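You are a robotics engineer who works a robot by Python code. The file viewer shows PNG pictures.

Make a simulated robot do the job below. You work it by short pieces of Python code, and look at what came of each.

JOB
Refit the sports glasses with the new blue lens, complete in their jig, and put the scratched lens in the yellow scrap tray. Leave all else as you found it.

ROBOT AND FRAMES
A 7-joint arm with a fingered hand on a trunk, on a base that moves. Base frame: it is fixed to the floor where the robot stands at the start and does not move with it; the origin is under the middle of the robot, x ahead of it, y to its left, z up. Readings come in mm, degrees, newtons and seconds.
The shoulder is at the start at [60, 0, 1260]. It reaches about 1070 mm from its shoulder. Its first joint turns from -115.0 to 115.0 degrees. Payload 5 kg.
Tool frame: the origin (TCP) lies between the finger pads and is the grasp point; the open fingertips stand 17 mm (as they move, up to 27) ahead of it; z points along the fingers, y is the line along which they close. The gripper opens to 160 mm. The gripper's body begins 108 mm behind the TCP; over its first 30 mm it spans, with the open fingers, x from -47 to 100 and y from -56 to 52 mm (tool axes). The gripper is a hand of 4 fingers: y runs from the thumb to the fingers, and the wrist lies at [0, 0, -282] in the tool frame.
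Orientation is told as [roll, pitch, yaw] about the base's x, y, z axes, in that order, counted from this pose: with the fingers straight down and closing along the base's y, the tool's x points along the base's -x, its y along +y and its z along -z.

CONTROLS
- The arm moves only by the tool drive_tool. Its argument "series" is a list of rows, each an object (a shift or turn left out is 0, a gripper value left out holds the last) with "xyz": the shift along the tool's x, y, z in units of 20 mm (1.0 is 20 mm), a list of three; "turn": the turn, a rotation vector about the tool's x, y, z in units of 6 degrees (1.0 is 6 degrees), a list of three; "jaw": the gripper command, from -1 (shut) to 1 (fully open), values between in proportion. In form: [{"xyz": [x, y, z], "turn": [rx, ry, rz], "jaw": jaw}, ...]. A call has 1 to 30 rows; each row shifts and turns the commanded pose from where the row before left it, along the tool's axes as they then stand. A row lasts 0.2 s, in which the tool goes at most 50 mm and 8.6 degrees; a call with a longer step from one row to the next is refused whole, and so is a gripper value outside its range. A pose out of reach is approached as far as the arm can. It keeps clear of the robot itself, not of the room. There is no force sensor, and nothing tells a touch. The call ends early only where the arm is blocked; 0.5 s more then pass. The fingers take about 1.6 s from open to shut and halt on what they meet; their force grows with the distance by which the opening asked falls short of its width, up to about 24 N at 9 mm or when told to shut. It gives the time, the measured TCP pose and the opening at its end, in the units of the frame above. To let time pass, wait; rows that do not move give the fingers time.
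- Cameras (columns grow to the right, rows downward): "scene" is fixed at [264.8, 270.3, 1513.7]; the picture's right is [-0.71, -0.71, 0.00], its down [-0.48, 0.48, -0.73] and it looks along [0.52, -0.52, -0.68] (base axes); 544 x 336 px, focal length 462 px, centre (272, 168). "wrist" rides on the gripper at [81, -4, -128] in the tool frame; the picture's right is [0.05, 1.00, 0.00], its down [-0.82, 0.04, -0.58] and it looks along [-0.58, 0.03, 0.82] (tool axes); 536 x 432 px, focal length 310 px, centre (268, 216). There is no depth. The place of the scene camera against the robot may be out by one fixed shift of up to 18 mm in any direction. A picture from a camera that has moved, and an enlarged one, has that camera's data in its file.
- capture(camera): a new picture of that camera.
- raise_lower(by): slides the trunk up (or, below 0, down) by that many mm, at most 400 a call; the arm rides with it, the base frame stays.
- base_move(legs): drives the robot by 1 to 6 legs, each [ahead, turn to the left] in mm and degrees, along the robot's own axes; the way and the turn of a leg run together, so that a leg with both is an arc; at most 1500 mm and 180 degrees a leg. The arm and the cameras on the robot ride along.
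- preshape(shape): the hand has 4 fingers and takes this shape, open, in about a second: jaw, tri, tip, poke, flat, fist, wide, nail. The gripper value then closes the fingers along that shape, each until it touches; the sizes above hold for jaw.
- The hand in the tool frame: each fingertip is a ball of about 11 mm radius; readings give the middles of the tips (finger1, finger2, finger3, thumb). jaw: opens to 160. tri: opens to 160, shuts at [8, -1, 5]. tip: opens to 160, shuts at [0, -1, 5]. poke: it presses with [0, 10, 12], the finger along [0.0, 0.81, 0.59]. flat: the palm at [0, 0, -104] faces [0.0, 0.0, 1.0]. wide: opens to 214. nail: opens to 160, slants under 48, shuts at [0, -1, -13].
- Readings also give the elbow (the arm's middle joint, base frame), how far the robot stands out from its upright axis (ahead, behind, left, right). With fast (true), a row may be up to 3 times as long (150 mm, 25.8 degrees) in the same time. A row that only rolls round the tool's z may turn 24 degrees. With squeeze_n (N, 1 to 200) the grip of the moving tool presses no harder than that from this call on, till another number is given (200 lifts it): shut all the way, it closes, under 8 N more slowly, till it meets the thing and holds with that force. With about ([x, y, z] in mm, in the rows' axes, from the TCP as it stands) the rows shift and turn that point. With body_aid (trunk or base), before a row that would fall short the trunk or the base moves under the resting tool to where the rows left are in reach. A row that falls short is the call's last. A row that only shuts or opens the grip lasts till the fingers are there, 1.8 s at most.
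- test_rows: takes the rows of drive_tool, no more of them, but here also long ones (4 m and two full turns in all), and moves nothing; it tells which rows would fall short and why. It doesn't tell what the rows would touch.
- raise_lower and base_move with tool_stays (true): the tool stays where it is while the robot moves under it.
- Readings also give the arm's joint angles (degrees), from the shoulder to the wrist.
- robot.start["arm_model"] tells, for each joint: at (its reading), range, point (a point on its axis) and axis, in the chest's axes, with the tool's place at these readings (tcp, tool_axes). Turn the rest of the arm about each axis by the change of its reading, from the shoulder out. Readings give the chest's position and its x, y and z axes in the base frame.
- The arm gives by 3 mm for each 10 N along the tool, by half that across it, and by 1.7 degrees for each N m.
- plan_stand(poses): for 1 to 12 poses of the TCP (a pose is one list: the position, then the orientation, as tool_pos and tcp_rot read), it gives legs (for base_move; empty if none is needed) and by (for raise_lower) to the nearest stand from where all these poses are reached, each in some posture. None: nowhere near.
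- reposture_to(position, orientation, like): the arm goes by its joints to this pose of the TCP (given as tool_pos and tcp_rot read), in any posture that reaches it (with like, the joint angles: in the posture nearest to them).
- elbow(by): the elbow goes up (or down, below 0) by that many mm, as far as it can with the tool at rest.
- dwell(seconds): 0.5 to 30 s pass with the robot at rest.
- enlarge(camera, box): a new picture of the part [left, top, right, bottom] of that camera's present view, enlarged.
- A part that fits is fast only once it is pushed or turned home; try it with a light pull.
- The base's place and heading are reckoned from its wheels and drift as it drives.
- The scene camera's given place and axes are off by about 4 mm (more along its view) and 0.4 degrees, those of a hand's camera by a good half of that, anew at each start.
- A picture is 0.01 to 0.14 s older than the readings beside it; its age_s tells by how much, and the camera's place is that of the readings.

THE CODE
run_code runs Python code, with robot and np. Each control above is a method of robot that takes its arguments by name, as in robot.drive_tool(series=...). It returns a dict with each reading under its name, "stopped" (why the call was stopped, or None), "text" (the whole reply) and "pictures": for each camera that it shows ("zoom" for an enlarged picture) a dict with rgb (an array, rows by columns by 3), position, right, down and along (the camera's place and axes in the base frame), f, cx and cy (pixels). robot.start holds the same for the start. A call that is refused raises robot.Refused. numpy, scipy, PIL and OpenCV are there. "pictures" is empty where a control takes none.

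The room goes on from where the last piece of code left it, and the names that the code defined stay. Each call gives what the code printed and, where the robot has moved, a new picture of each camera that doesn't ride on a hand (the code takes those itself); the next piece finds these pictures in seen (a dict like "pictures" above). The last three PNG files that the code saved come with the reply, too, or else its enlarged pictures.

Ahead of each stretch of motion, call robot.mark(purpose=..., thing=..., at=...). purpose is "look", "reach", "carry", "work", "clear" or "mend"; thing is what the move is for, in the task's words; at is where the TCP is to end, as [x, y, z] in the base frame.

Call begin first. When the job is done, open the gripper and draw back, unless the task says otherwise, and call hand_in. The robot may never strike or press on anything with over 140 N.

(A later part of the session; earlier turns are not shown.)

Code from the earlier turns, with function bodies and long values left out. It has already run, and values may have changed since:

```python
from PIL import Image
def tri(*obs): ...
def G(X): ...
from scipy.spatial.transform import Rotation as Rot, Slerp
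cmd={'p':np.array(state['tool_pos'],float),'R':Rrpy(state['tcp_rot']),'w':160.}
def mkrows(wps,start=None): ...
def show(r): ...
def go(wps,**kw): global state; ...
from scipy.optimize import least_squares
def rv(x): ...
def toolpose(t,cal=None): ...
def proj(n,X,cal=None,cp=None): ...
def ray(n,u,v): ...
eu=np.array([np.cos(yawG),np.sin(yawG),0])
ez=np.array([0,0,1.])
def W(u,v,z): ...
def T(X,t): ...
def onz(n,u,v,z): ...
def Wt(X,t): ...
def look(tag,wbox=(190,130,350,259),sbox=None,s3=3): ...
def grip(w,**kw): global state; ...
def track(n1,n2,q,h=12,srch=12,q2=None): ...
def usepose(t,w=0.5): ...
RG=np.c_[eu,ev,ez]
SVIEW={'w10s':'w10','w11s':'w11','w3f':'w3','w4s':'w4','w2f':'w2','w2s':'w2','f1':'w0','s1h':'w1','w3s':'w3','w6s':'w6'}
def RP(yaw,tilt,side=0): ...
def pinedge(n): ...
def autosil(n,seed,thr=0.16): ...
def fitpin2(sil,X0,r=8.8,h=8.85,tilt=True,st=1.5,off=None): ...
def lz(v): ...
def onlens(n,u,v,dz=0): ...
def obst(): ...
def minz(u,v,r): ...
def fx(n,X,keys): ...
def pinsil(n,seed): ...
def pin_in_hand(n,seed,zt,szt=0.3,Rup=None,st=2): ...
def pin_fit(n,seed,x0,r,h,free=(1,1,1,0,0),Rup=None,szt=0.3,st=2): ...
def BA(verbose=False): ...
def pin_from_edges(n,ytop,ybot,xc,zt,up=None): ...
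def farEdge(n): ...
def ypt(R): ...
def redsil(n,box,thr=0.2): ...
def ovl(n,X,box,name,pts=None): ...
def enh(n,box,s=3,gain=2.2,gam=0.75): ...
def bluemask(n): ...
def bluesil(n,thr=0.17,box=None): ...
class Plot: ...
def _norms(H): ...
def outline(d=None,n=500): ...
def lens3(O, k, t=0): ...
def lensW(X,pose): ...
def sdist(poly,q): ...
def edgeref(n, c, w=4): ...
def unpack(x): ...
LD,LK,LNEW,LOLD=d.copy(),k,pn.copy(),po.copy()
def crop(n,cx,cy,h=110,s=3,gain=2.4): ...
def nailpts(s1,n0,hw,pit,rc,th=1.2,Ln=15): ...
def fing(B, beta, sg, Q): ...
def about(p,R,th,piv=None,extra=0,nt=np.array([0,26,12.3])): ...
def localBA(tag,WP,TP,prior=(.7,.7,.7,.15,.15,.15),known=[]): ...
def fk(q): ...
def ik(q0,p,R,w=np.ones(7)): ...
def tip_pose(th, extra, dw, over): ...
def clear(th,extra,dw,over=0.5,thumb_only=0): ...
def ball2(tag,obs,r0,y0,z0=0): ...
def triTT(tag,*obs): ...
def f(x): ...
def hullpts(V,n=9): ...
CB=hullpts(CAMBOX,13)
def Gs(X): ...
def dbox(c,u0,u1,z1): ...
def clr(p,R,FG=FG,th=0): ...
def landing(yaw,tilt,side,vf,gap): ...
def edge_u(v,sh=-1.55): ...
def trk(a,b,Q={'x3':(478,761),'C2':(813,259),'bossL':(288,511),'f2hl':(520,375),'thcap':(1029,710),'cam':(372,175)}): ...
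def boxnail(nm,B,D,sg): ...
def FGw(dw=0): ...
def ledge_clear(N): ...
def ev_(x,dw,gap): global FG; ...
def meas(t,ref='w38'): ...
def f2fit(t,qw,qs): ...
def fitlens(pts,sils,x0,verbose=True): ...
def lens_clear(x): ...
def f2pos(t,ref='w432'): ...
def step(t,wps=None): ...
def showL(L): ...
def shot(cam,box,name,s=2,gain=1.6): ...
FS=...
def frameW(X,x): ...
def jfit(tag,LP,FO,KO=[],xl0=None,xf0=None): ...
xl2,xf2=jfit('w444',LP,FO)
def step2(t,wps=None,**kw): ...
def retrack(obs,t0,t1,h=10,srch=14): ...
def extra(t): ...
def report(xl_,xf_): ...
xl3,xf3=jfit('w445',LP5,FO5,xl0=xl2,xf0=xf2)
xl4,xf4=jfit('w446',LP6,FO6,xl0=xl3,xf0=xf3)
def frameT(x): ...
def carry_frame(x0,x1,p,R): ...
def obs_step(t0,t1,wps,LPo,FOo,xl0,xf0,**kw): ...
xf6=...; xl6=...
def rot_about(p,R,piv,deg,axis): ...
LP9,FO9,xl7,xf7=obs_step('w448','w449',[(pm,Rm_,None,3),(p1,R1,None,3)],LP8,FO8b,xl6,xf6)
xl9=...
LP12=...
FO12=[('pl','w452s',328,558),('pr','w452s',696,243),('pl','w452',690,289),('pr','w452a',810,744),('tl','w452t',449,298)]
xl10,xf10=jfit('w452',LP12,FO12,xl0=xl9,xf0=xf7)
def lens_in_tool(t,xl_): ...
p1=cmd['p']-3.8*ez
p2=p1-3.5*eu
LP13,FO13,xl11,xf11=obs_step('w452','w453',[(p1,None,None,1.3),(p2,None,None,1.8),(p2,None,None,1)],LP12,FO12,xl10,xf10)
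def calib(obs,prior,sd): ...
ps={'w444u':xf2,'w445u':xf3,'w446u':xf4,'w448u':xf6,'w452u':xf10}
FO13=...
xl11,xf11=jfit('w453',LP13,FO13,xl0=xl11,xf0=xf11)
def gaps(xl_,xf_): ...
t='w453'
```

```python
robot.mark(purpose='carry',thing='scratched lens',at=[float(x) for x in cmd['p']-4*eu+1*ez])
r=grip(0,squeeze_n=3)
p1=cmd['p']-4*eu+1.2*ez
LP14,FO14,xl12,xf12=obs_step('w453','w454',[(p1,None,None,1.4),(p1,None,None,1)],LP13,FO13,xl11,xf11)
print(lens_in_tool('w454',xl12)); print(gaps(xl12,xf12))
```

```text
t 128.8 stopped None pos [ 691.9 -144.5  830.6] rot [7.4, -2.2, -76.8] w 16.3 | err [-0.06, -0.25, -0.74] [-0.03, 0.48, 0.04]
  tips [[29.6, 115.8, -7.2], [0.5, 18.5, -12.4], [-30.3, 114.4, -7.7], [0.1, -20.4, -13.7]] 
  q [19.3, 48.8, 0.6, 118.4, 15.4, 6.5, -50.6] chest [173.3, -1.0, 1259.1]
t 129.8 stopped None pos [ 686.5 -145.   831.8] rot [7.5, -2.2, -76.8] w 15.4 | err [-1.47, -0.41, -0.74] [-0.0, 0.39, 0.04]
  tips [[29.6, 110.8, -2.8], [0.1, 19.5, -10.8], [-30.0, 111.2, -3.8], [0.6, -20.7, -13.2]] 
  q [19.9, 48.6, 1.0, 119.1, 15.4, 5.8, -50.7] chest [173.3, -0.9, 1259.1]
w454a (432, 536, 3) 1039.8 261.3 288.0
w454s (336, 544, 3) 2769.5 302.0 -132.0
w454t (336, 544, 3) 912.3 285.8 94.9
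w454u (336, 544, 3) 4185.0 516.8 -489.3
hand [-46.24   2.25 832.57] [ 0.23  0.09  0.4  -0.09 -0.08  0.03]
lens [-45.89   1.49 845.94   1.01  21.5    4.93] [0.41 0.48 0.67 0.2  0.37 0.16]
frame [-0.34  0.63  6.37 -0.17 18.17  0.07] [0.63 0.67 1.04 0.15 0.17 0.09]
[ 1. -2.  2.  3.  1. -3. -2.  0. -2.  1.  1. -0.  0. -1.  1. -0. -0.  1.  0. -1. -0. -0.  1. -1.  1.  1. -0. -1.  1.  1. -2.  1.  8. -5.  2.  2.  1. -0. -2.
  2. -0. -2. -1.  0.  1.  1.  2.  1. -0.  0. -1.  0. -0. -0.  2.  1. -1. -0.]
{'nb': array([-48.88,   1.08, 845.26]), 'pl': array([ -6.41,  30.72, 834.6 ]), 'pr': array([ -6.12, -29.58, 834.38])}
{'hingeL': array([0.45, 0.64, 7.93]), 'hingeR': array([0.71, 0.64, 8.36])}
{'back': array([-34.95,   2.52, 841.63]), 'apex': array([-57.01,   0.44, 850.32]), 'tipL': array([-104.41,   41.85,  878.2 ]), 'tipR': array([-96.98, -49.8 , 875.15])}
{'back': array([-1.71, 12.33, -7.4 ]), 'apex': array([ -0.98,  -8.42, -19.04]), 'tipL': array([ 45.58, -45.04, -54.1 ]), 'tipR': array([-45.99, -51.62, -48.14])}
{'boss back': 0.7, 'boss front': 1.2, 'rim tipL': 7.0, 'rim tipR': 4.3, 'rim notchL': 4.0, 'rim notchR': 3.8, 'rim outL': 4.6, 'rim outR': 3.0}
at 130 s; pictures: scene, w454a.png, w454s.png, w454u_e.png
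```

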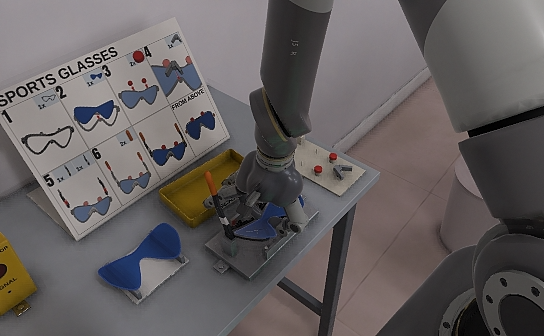

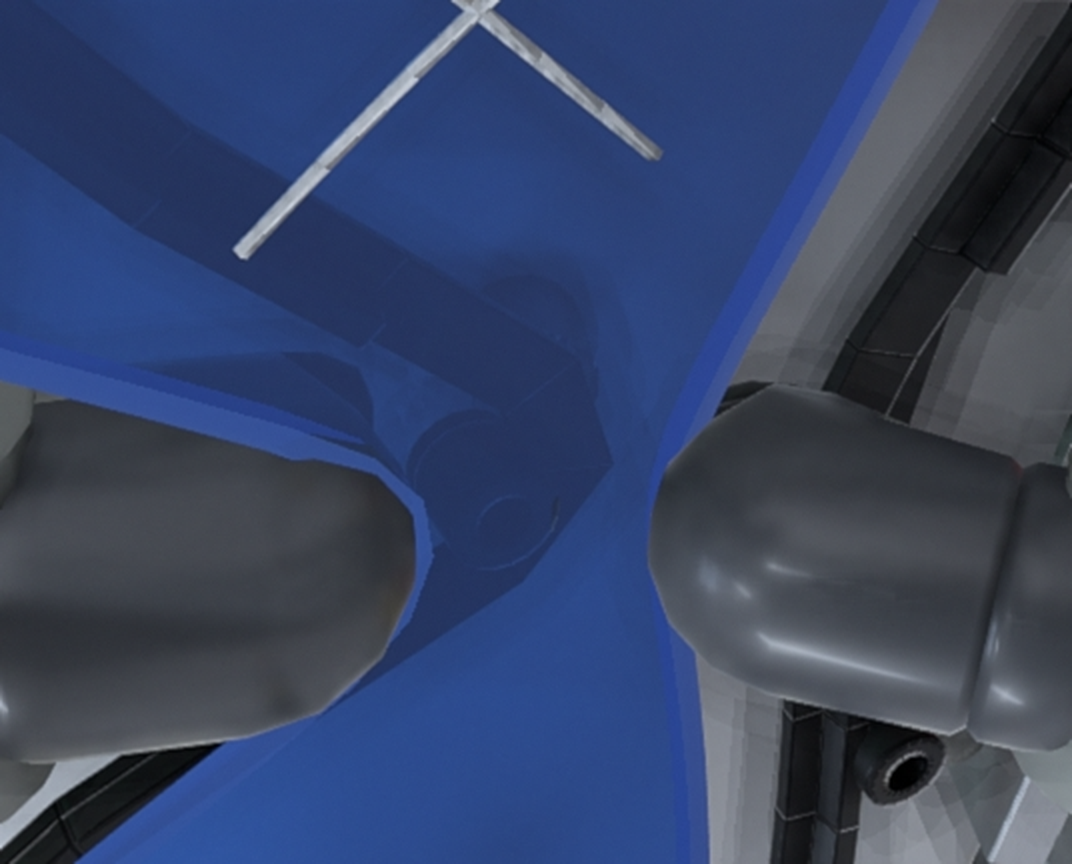

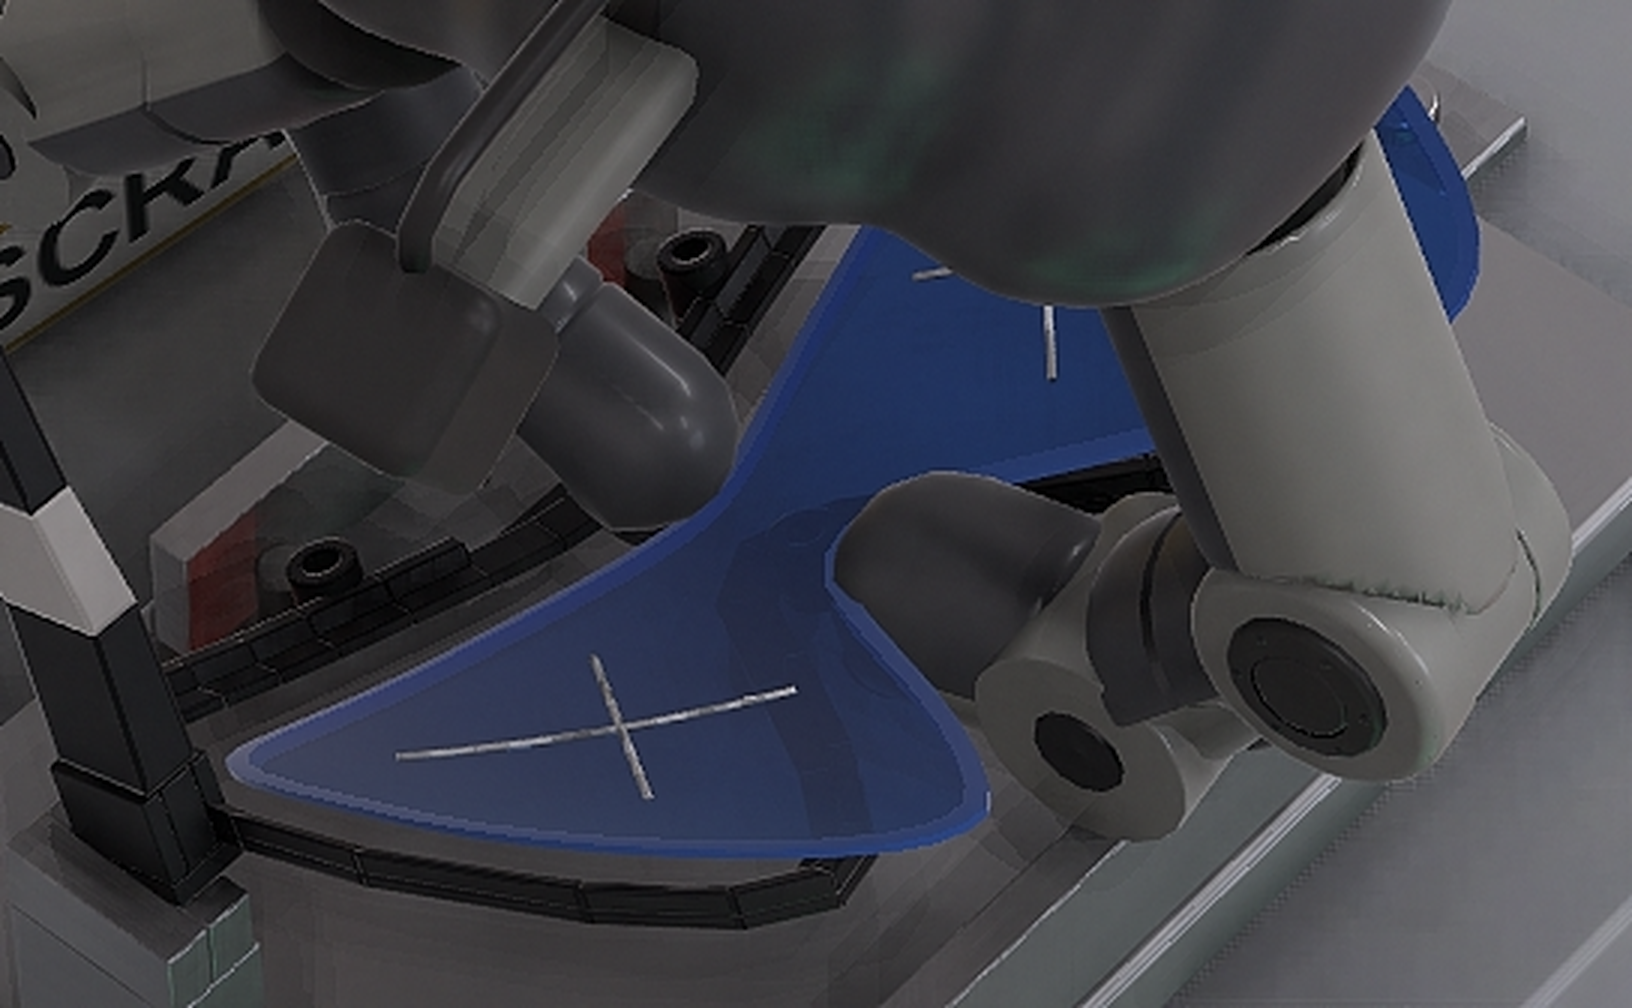

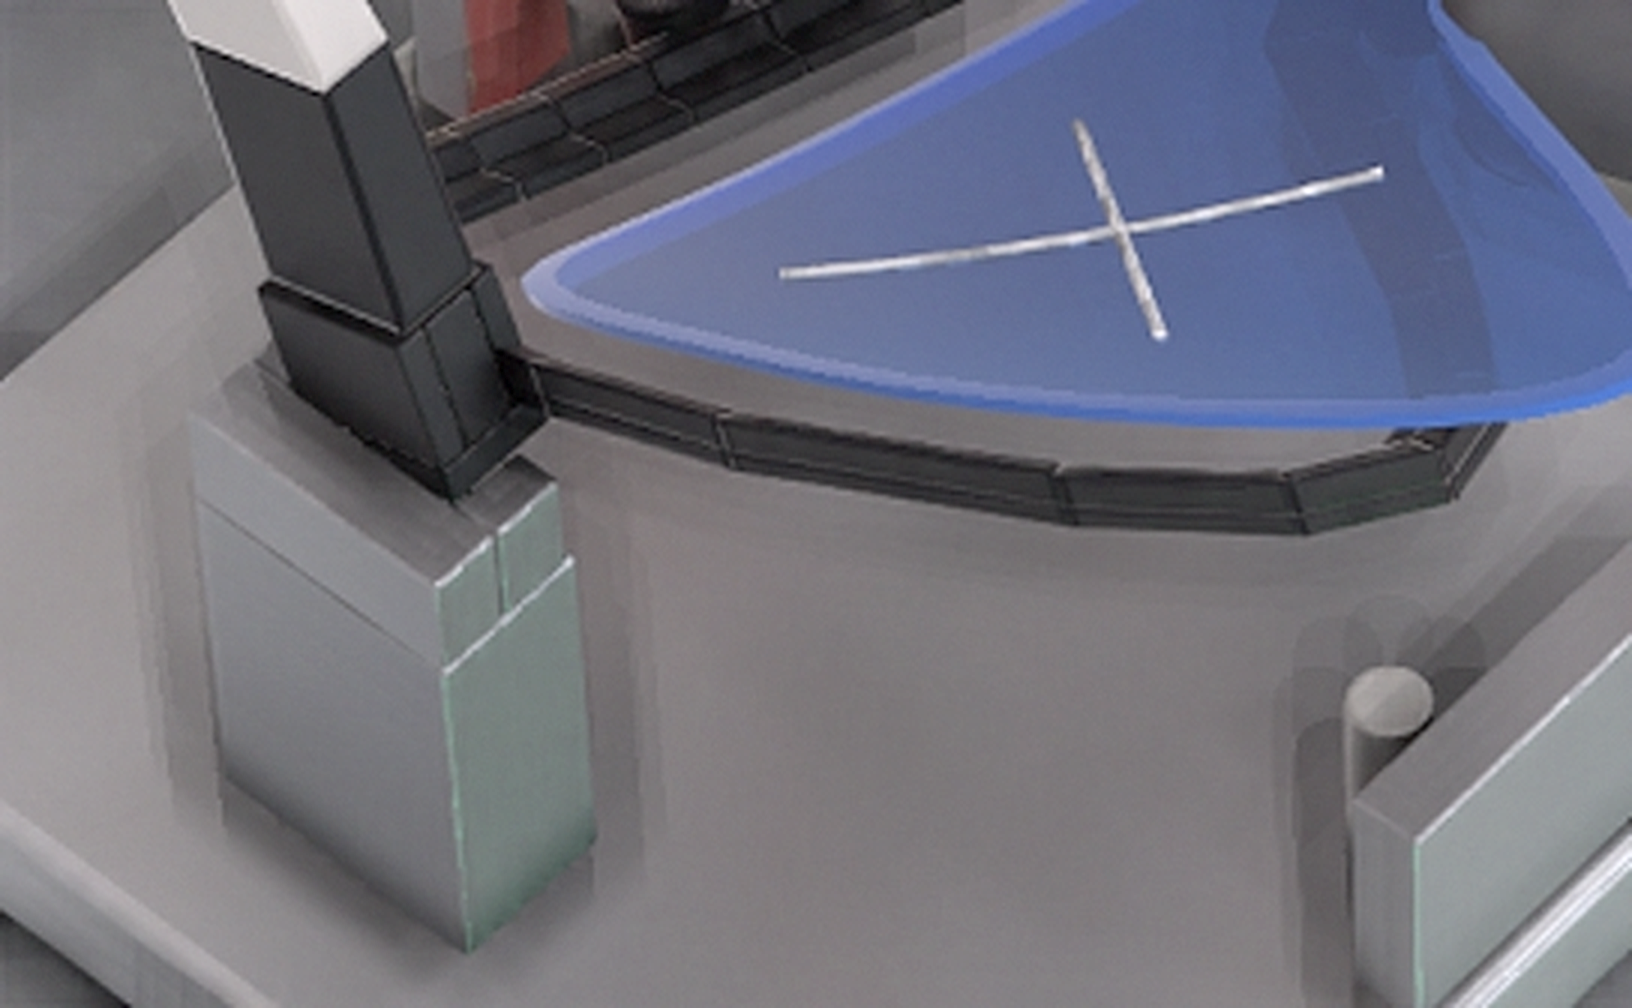

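```python
r=robot.dwell(seconds=2); state=r; show(r)
look('w455',wbox=(190,130,350,259),sbox=(222,190,312,246)); SVIEW['w455s']='w455'; usepose('w455')
for q in ((657,155),(240,252),(655,540),(425,540)):
    print('wrist',q,track('w454a','w455a',q,h=22,srch=20))
for q in ((649,797),(795,690),(398,757),(985,800)):
    print('scene',q,track('w454s','w455s',q,h=9,srch=14))
```

```text
t 131.8 stopped None pos [ 686.5 -145.   831.7] rot [7.5, -2.2, -76.8] w 15.3 | err [-1.47, -0.41, -0.84] [-0.0, 0.39, 0.04]
  tips [[29.6, 110.8, -2.8], [0.5, 18.3, -10.9], [-30.0, 111.2, -3.8], [0.6, -20.7, -13.2]] 
  q [19.9, 48.6, 1.0, 119.1, 15.4, 5.8, -50.7] chest [173.4, -0.9, 1259.1]
w455a (432, 536, 3) 1039.8 261.3 288.0
w455s (336, 544, 3) 2769.5 302.0 -132.0
wrist (657, 155) (array([-1.25,  1.  ]), 0.99)
wrist (240, 252) (array([1., 4.]), 0.99)
wrist (655, 540) (array([-1.5 ,  0.25]), 0.98)
wrist (425, 540) (array([-0.25,  2.25]), 0.98)
scene (649, 797) (array([-0.25, -1.75]), 0.95)
scene (795, 690) (array([ 0. , -1.5]), 0.98)
scene (398, 757) (array([ 0.  , -0.75]), 0.94)
scene (985, 800) (array([-0.5 , -3.25]), 0.8)
at 132 s; pictures: scene, w455.png, w455a.png, w455s.png
```

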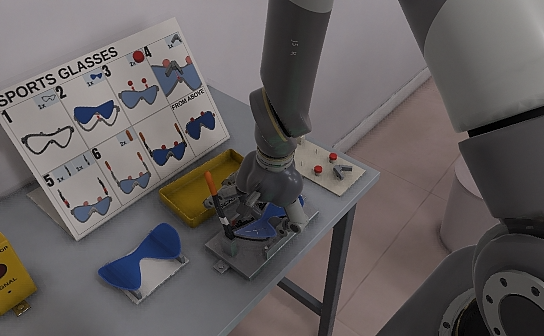

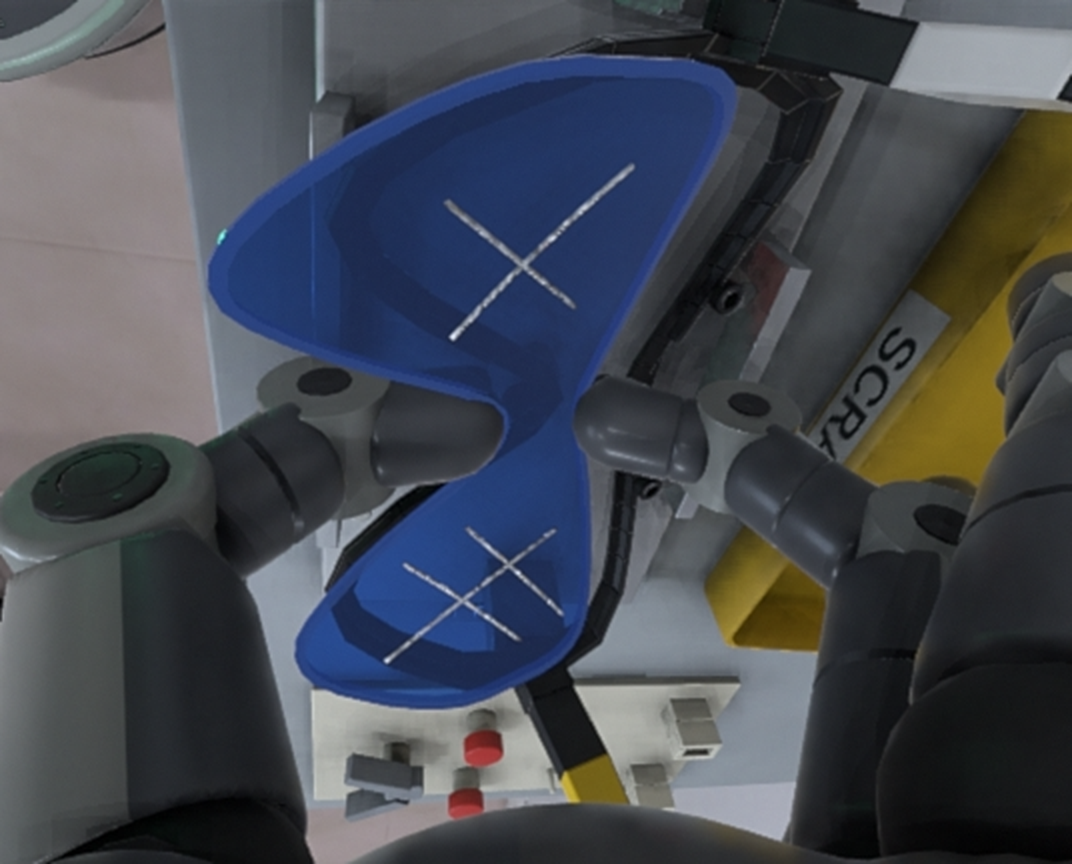

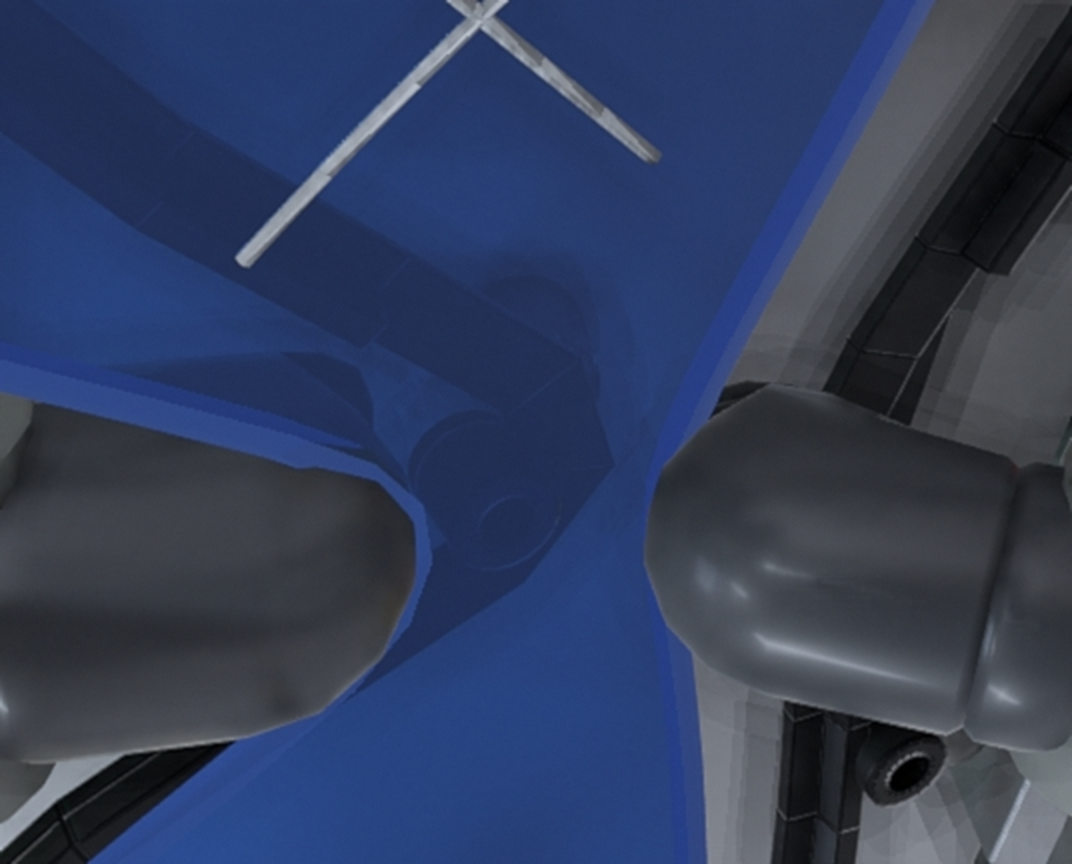

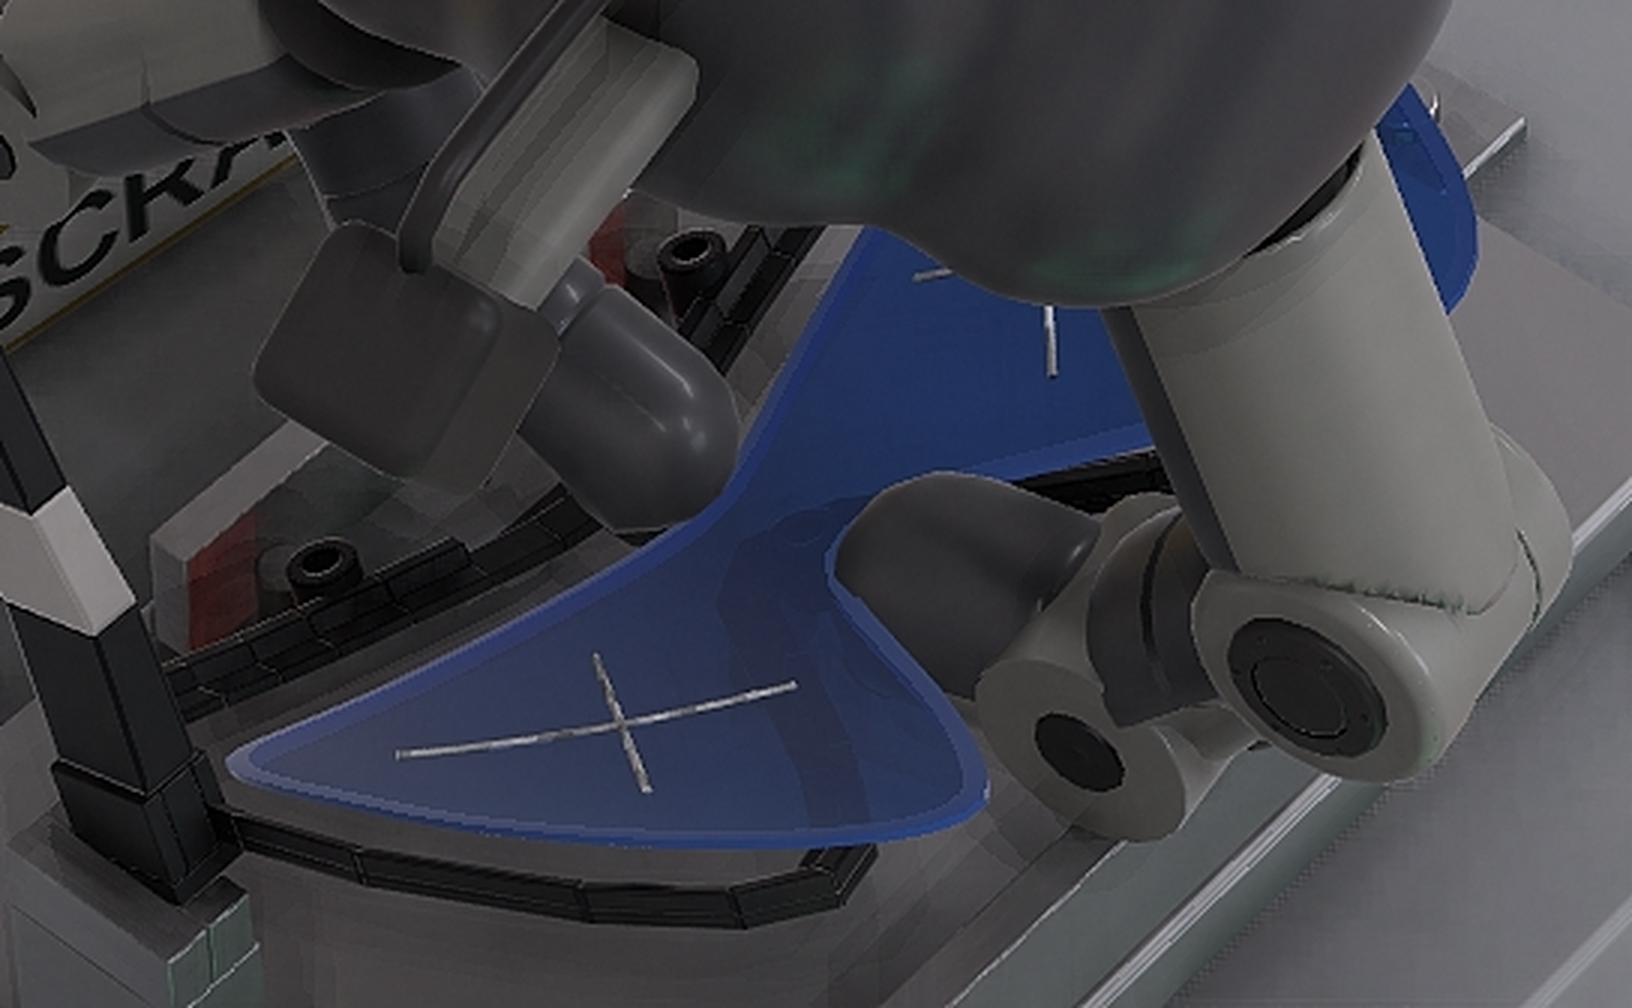

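```python
shot('scene',(140,110,270,240),'k9',3); SVIEW['k9']='w455'
shot('scene',(0,0,250,260),'k10',3); SVIEW['k10']='w455'
for n in ('k9_e.png','k10_e.png'): Image.open(n).copy().save(n)
```

```text
k9 (336, 544, 3) 1193.0 445.2 149.9
k10 (336, 544, 3) 596.5 351.5 217.1
at 132 s; pictures: k10.png, k9_e.png, k10_e.png
```

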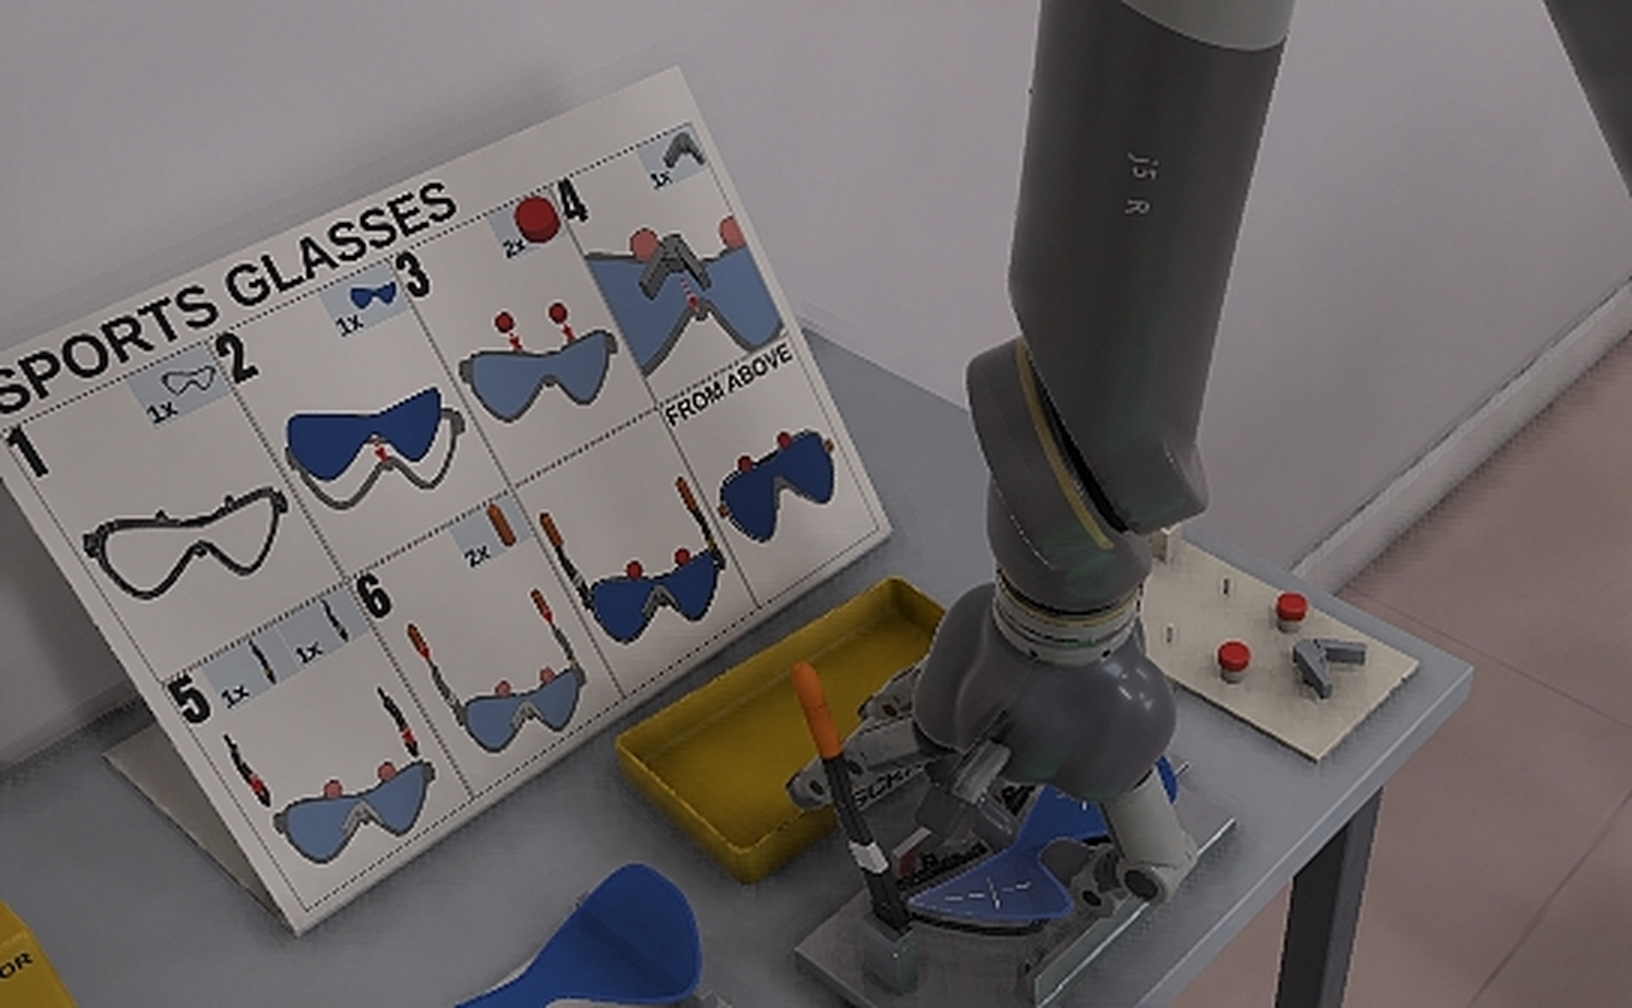

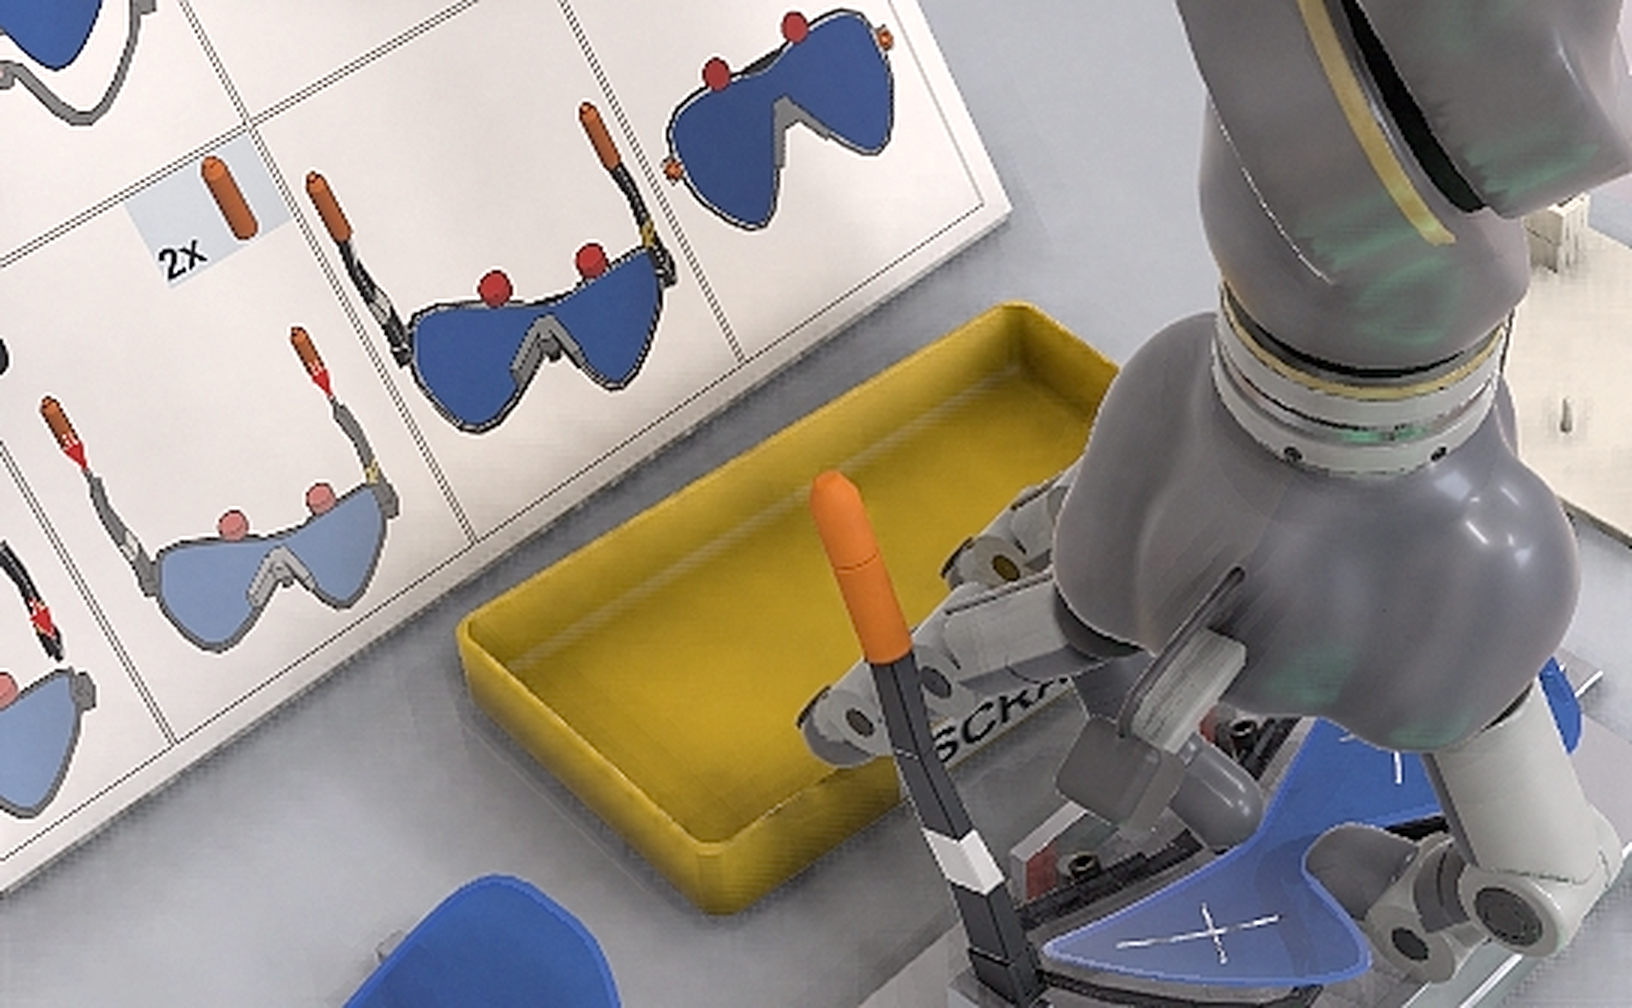

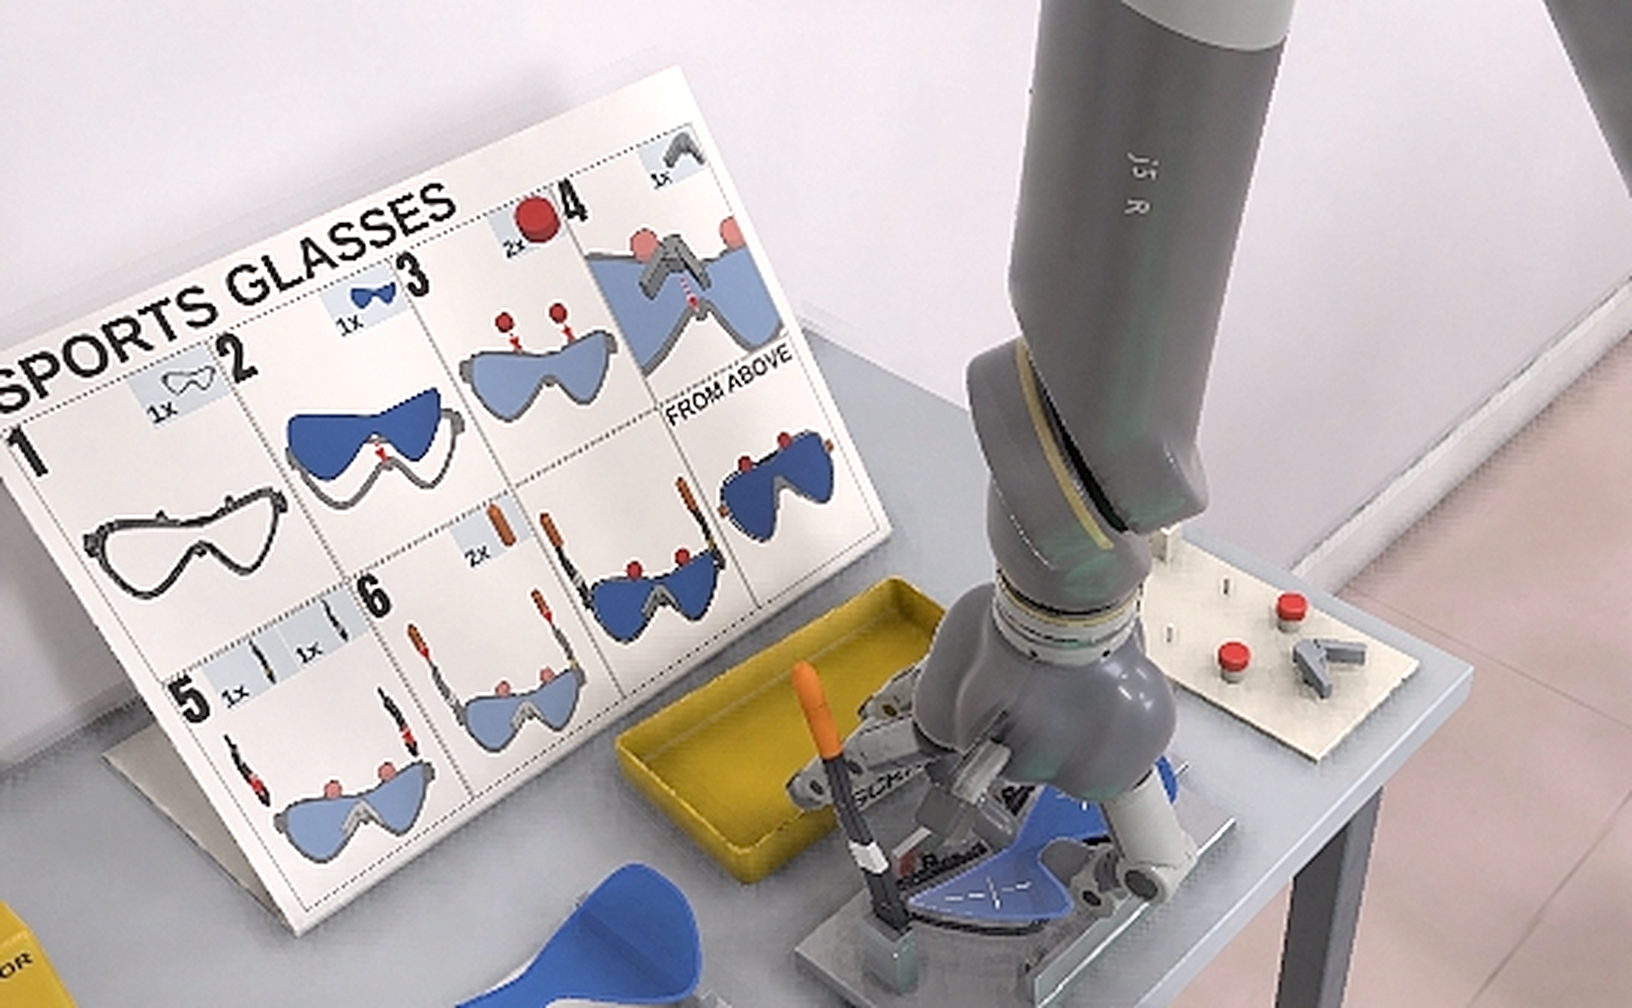

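```python
TR={k:G(onz('k9',u,v,830)) for k,(u,v) in {'BL':(450,630),'FL':(712,858),'BR':(1015,296)}.items()}
print(TR)
A=onz('k10',299,930,810); Bb=onz('k10',891,531,810); print(G(A),G(Bb))
e=(Bb-A)/np.linalg.norm(Bb-A); o,d=ray('k10',679,67)
tt=((Bb-o)@e)/(d@e); C_=o+d*tt; print('top',G(C_),np.degrees(np.arctan2(np.linalg.norm((C_-Bb)[:2]),C_[2]-Bb[2])))
nB=np.cross(e,C_-Bb); nB/=np.linalg.norm(nB)
if nB@eu>0: nB=-nB
print(RG.T@nB)
LT=np.array([T(X,'w454') for X in lensW(lens3(outline(LD,80),LK),xl12)])
SP=np.array([[30,126,-20],[-30,126,-20],[30,111,-8],[-30,111,-8],[30,120,-48],[-30,120,-48],[30,100,-85],[-30,100,-85.]])
HB=np.array([[0,-21.4,-18.2,13],[0,-43.5,-25,14],[0,19,-16,11],[0,44,-23,12],[0,-72,-60,16]])
ta=(TR['BL']-TR['BR'])[:2]; Lt=np.linalg.norm(ta); ta/=Lt; tb=np.array([ta[1],-ta[0]]); Wt_=(TR['BL']-TR['FL'])[:2]@tb
tc=TR['BR'][:2]+ta*Lt/2-tb*Wt_/2; tyaw=np.degrees(np.arctan2(tb[1],tb[0])); print('tray',tc,Lt,Wt_,tyaw)
for th in (15,20,25,30,35):
    R=RP(tyaw+3.3,th,-2)
    Lg=(LT@R.T)@RG
    a=Lg[:,:2]@tb; b=Lg[:,:2]@ta
    # front of the lens 5 mm inside the tray's front wall
    c=tc+tb*(-Wt_/2+8-a.min())-ta*(b.max()+b.min())/2
    hb=(HB[:,:3]@R.T)@RG; z=809+2-(hb[:,2]-HB[:,3]).min()
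    p=W(c[0],c[1],z)
    print(th,G(p),'lens a',np.round([a.min(),a.max()]+(c-tc)@tb,0),'z',np.round([Lg[:,2].min()+z,Lg[:,2].max()+z]),'board',np.round(((p+SP@R.T-Bb)@nB).min()-12,1),'hand',np.round(np.c_[(hb[:,:2]+c-tc)@tb,hb[:,2]+z-HB[:,3]]).tolist())
```

```text
{'BL': array([181.12,  78.17, 830.  ]), 'FL': array([ 68.36,  87.52, 830.  ]), 'BR': array([ 163.25, -120.01,  830.  ])}
[213.63 252.41 810.  ] [ 211.73 -165.87  810.  ]
top [ 359.61 -166.54 1069.34] 29.692460766590365
[-0.87  0.    0.5 ]
tray [115.84 -15.84] 198.9810689024628 113.14601424978841 -5.153683386365378
15 [127.72 -14.81 812.12] lens a [-49.  31.] z [822. 857.] board -14.1 hand [[-14.0, 811.0], [-37.0, 811.0], [26.0, 821.0], [48.0, 834.0], [-73.0, 835.0]]
20 [130.98 -14.89 816.39] lens a [-49.  33.] z [827. 859.] board -5.6 hand [[-11.0, 813.0], [-34.0, 811.0], [27.0, 827.0], [48.0, 841.0], [-73.0, 832.0]]
25 [133.79 -14.92 820.73] lens a [-49.  34.] z [832. 862.] board 2.7 hand [[-9.0, 815.0], [-32.0, 811.0], [28.0, 832.0], [48.0, 848.0], [-73.0, 829.0]]
30 [136.11 -14.9  825.1 ] lens a [-49.  35.] z [837. 864.] board 11.4 hand [[-7.0, 817.0], [-30.0, 811.0], [28.0, 837.0], [47.0, 855.0], [-72.0, 825.0]]
35 [137.93 -14.83 829.47] lens a [-49.  35.] z [838. 868.] board 20.8 hand [[-6.0, 819.0], [-28.0, 811.0], [28.0, 842.0], [45.0, 862.0], [-71.0, 821.0]]
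at 132 s; pictures: none, as the robot has not moved
```

```python
for nm,a,b in (('thDIP',('w455',324,381),('w455s',1078,750)),('thPIP',('w455',99,479),('w455s',1308,685))):
    X,res=tri(a,b); print(nm,T(X,'w455'),res)
# spare finger joints from the scene picture, on the plane x_tool=+40 (caps) 
p_,R_=toolpose('w455')
def ontool(n,u,v,x):
    o,d=ray(n,u,v); o=T(o,'w455'); d=R_.T@d; return o+d*(x-o[0])/d[0]
print('f1 DIP',ontool('k9',858,722,41),'f1 PIP',ontool('k9',936,682,42),'tip',ontool('k9',825,738,30))
```

```text
thDIP [ 13.66 -42.18 -26.24] [np.float64(0.1269451989717057), np.float64(0.12694519897183612)]
thPIP [ 15.92 -65.47 -60.65] [np.float64(0.2866842491246772), np.float64(0.28668424912463075)]
f1 DIP [ 41.    99.85 -30.68] f1 PIP [ 42.    76.38 -65.64] tip [ 30.   118.62   2.46]
at 132 s; pictures: none, as the robot has not moved
```

```python
SP=np.array([[30,126,-20],[-30,126,-20.]])
link=np.linspace([0,-42.2,-26.2],[0,-65.5,-60.7],15)
best={}
for th in (14,17,20,23,26,29):
    R=RP(tyaw+3.3,th,-2)
    Lg=(LT@R.T)@RG; a=Lg[:,:2]@tb; b=Lg[:,:2]@ta
    c=tc+tb*(-Wt_/2+7-a.min())-ta*(b.max()+b.min())/2
    for z in np.arange(805,860,0.5):
        p=W(c[0],c[1],z); lk=Gs(p+link@R.T); al=(lk[:,:2]-tc)@tb
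        d1=np.hypot(al+Wt_/2-1,lk[:,2]-830).min()-13; d2=min(lk[0,2]-14,G(p+R@[0,-21.4,-18.2])[2]-13)-809; d3=((p+SP@R.T-Bb)@nB).min()-12.5
        if min(d1-2,d2-2,d3-3)>=0: break
    best[th]=(p,R); print(th,G(p),np.round([d1,d2,d3],1),'lens z',np.round([Lg[:,2].min()+z,Lg[:,2].mean()+z]))
```

```text
14 [126.01 -14.7  848.5 ] [25.4 39.   3.1] lens z [858. 876.]
17 [128.08 -14.76 841.5 ] [18.2 30.6  3.2] lens z [852. 868.]
20 [129.99 -14.8  833.5 ] [10.4 20.7  3.2] lens z [844. 859.]
23 [131.73 -14.82 826.  ] [ 2.2 10.6  3.8] lens z [837. 851.]
26 [133.3  -14.83 829.  ] [ 2.3 11.   9.9] lens z [841. 853.]
29 [134.69 -14.82 832.  ] [ 2.2 11.5 16.2] lens z [844. 855.]
at 132 s; pictures: none, as the robot has not moved
```

```python
pD,RD=best[23]
y0,t0_,s0=ypt(cmd['R']); yD=tyaw+3.3
def Ri(f): return RP(y0+(yD-y0)*f,t0_+(23-t0_)*f,s0+(-2-s0)*f)
wps=[(W(-47,2.3,845),Ri(0),None,7),(W(-52,2,885),Ri(0.1),None,20),(W(-48,0,965),Ri(0.45),None,27),(W(-30,-2,1000),Ri(0.6),None,22),(W(5,-5,1015),Ri(0.75),None,22),(W(55,-9,1010),Ri(0.9),None,26),(W(100,-13,975),Ri(1),None,30),(W(124,-14.5,915),Ri(1),None,33),(W(130,-14.8,865),RD,None,25),(W(131,-14.8,848),RD,None,10)]
rows,end=mkrows(wps); print(len(rows))
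def poses(rows,start=None):
    s=start or cmd; p=s['p'].copy(); R=s['R'].copy(); out=[]
    for r in rows:
        for k in range(4):
            pass
        p0=p; p=p+R@np.array(r['xyz'])*20; R0=R; R=R@Rot.from_rotvec(np.radians(np.array(r['turn'])*6)).as_matrix()
        out+= [((p0+p)/2,R0),(p,R)]
    return out
def temples(xf_):
    return np.concatenate([frameW(np.linspace([-33.5,s*80.5,850],[-33.5,s*81,991],48),xf_) for s in (1,-1)])
TP_=temples(xf12)
BODY=np.array([[x,y,z] for x in (-47,50) for y in np.linspace(-56,52,10) for z in (-108,-138,-167)])
for i,(p,R) in enumerate(poses(rows)):
    if i%2: print(G(p),[round(float(np.linalg.norm((p+X@R.T)[:,None]-TP_[None],axis=2).min()-6.5),0) for X in (LT,CB,BODY,SP)],round(float(((p+SP@R.T-Bb)@nB).min()-12.5)))
print(robot.test_rows(series=rows)['text'])
```

```text
23
[-46.36   2.31 838.77] [1.0, 66.0, 18.0, 92.0] 137
[-47.    2.3 845. ] [1.0, 69.0, 20.0, 89.0] 141
[-48.67   2.2  858.33] [4.0, 75.0, 25.0, 84.0] 150
[-50.33   2.1  871.67] [7.0, 81.0, 30.0, 78.0] 159
[-52.   2. 885.] [12.0, 87.0, 36.0, 73.0] 168
[-50.67   1.33 911.67] [18.0, 97.0, 49.0, 67.0] 183
[-49.33   0.67 938.33] [25.0, 111.0, 71.0, 62.0] 198
[-48.   0. 965.] [33.0, 129.0, 95.0, 69.0] 214
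[-39.   -1.  982.5] [31.0, 137.0, 110.0, 84.0] 217
[ -30.   -2. 1000.] [35.0, 147.0, 125.0, 102.0] 220
[ -12.5   -3.5 1007.5] [35.0, 146.0, 127.0, 121.0] 211
[   5.   -5. 1015.] [42.0, 146.0, 129.0, 139.0] 201
[  30.    -7.  1012.5] [49.0, 135.0, 119.0, 156.0] 180
[  55.   -9. 1010.] [46.0, 128.0, 108.0, 174.0] 159
[ 77.5 -11.  992.5] [29.0, 109.0, 84.0, 186.0] 132
[100. -13. 975.] [26.0, 96.0, 62.0, 201.0] 105
[112.   -13.75 945.  ] [37.0, 74.0, 36.0, 207.0] 80
[124.  -14.5 915. ] [56.0, 61.0, 24.0, 217.0] 55
[126.   -14.6  898.33] [63.0, 55.0, 24.0, 220.0] 45
[128.   -14.7  881.67] [70.0, 50.0, 21.0, 225.0] 35
[130.  -14.8 865. ] [76.0, 46.0, 21.0, 230.0] 25
[130.5 -14.8 856.5] [79.0, 45.0, 20.0, 233.0] 20
[131.  -14.8 848. ] [83.0, 46.0, 21.0, 236.0] 15
every row is in reach
fingertips at the last pose, as now bent (base frame): [[963.0, -110.0, 892.0], [877.0, -146.0, 864.0], [966.0, -170.0, 895.0], [841.0, -148.0, 852.0]]
at 132 s; pictures: scene
```

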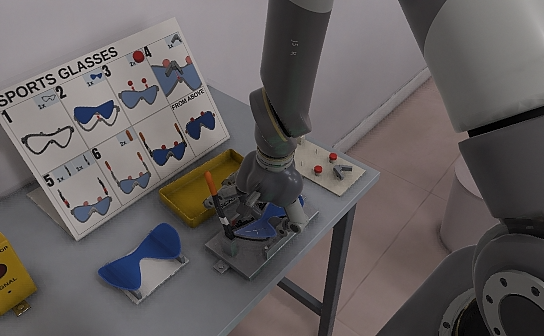

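```python
wps=[(W(-52,2.0,843),Ri(0),None,7),(W(-59,1.5,882),Ri(0.08),None,20),(W(-52,0,965),Ri(0.45),None,28),(W(-32,-2,998),Ri(0.6),None,22),(W(5,-5,1013),Ri(0.75),None,22),(W(55,-9,1008),Ri(0.9),None,26),(W(100,-13,975),Ri(1),None,30),(W(124,-14.5,915),Ri(1),None,33),(W(130,-14.8,865),RD,None,26),(W(131,-14.8,846),RD,None,10)]
robot.mark(purpose='carry',thing='scratched lens',at=[float(x) for x in pD])
go(wps)
look('w456',wbox=None); usepose('w456')
shot('scene',(140,110,270,240),'w456s',3); SVIEW['w456s']='w456'
im=np.array(Image.open('w456.png')).astype(float); Image.fromarray(np.clip((im/255*1.6)**0.8*255,0,255).astype(np.uint8)).save('B.png')
Image.open('w456s_e.png').copy().save('w456s_e.png')
```

```text
t 136.5 stopped None pos [ 863.4 -148.2  844.1] rot [23.0, -1.9, -86.7] w 15.1 | err [-2.12, -1.95, -1.9] [0.1, 0.01, 0.15]
  tips [[29.6, 110.8, -2.8], [0.5, 18.3, -10.9], [-30.0, 111.2, -3.8], [0.6, -20.7, -13.2]] 
  q [21.3, 56.0, 7.1, 99.9, 17.7, 2.7, -41.0] chest [173.1, -0.9, 1259.1]
w456s (336, 544, 3) 1193.0 445.2 149.9
at 136 s; pictures: scene, w456s.png, B.png, w456s_e.png
```

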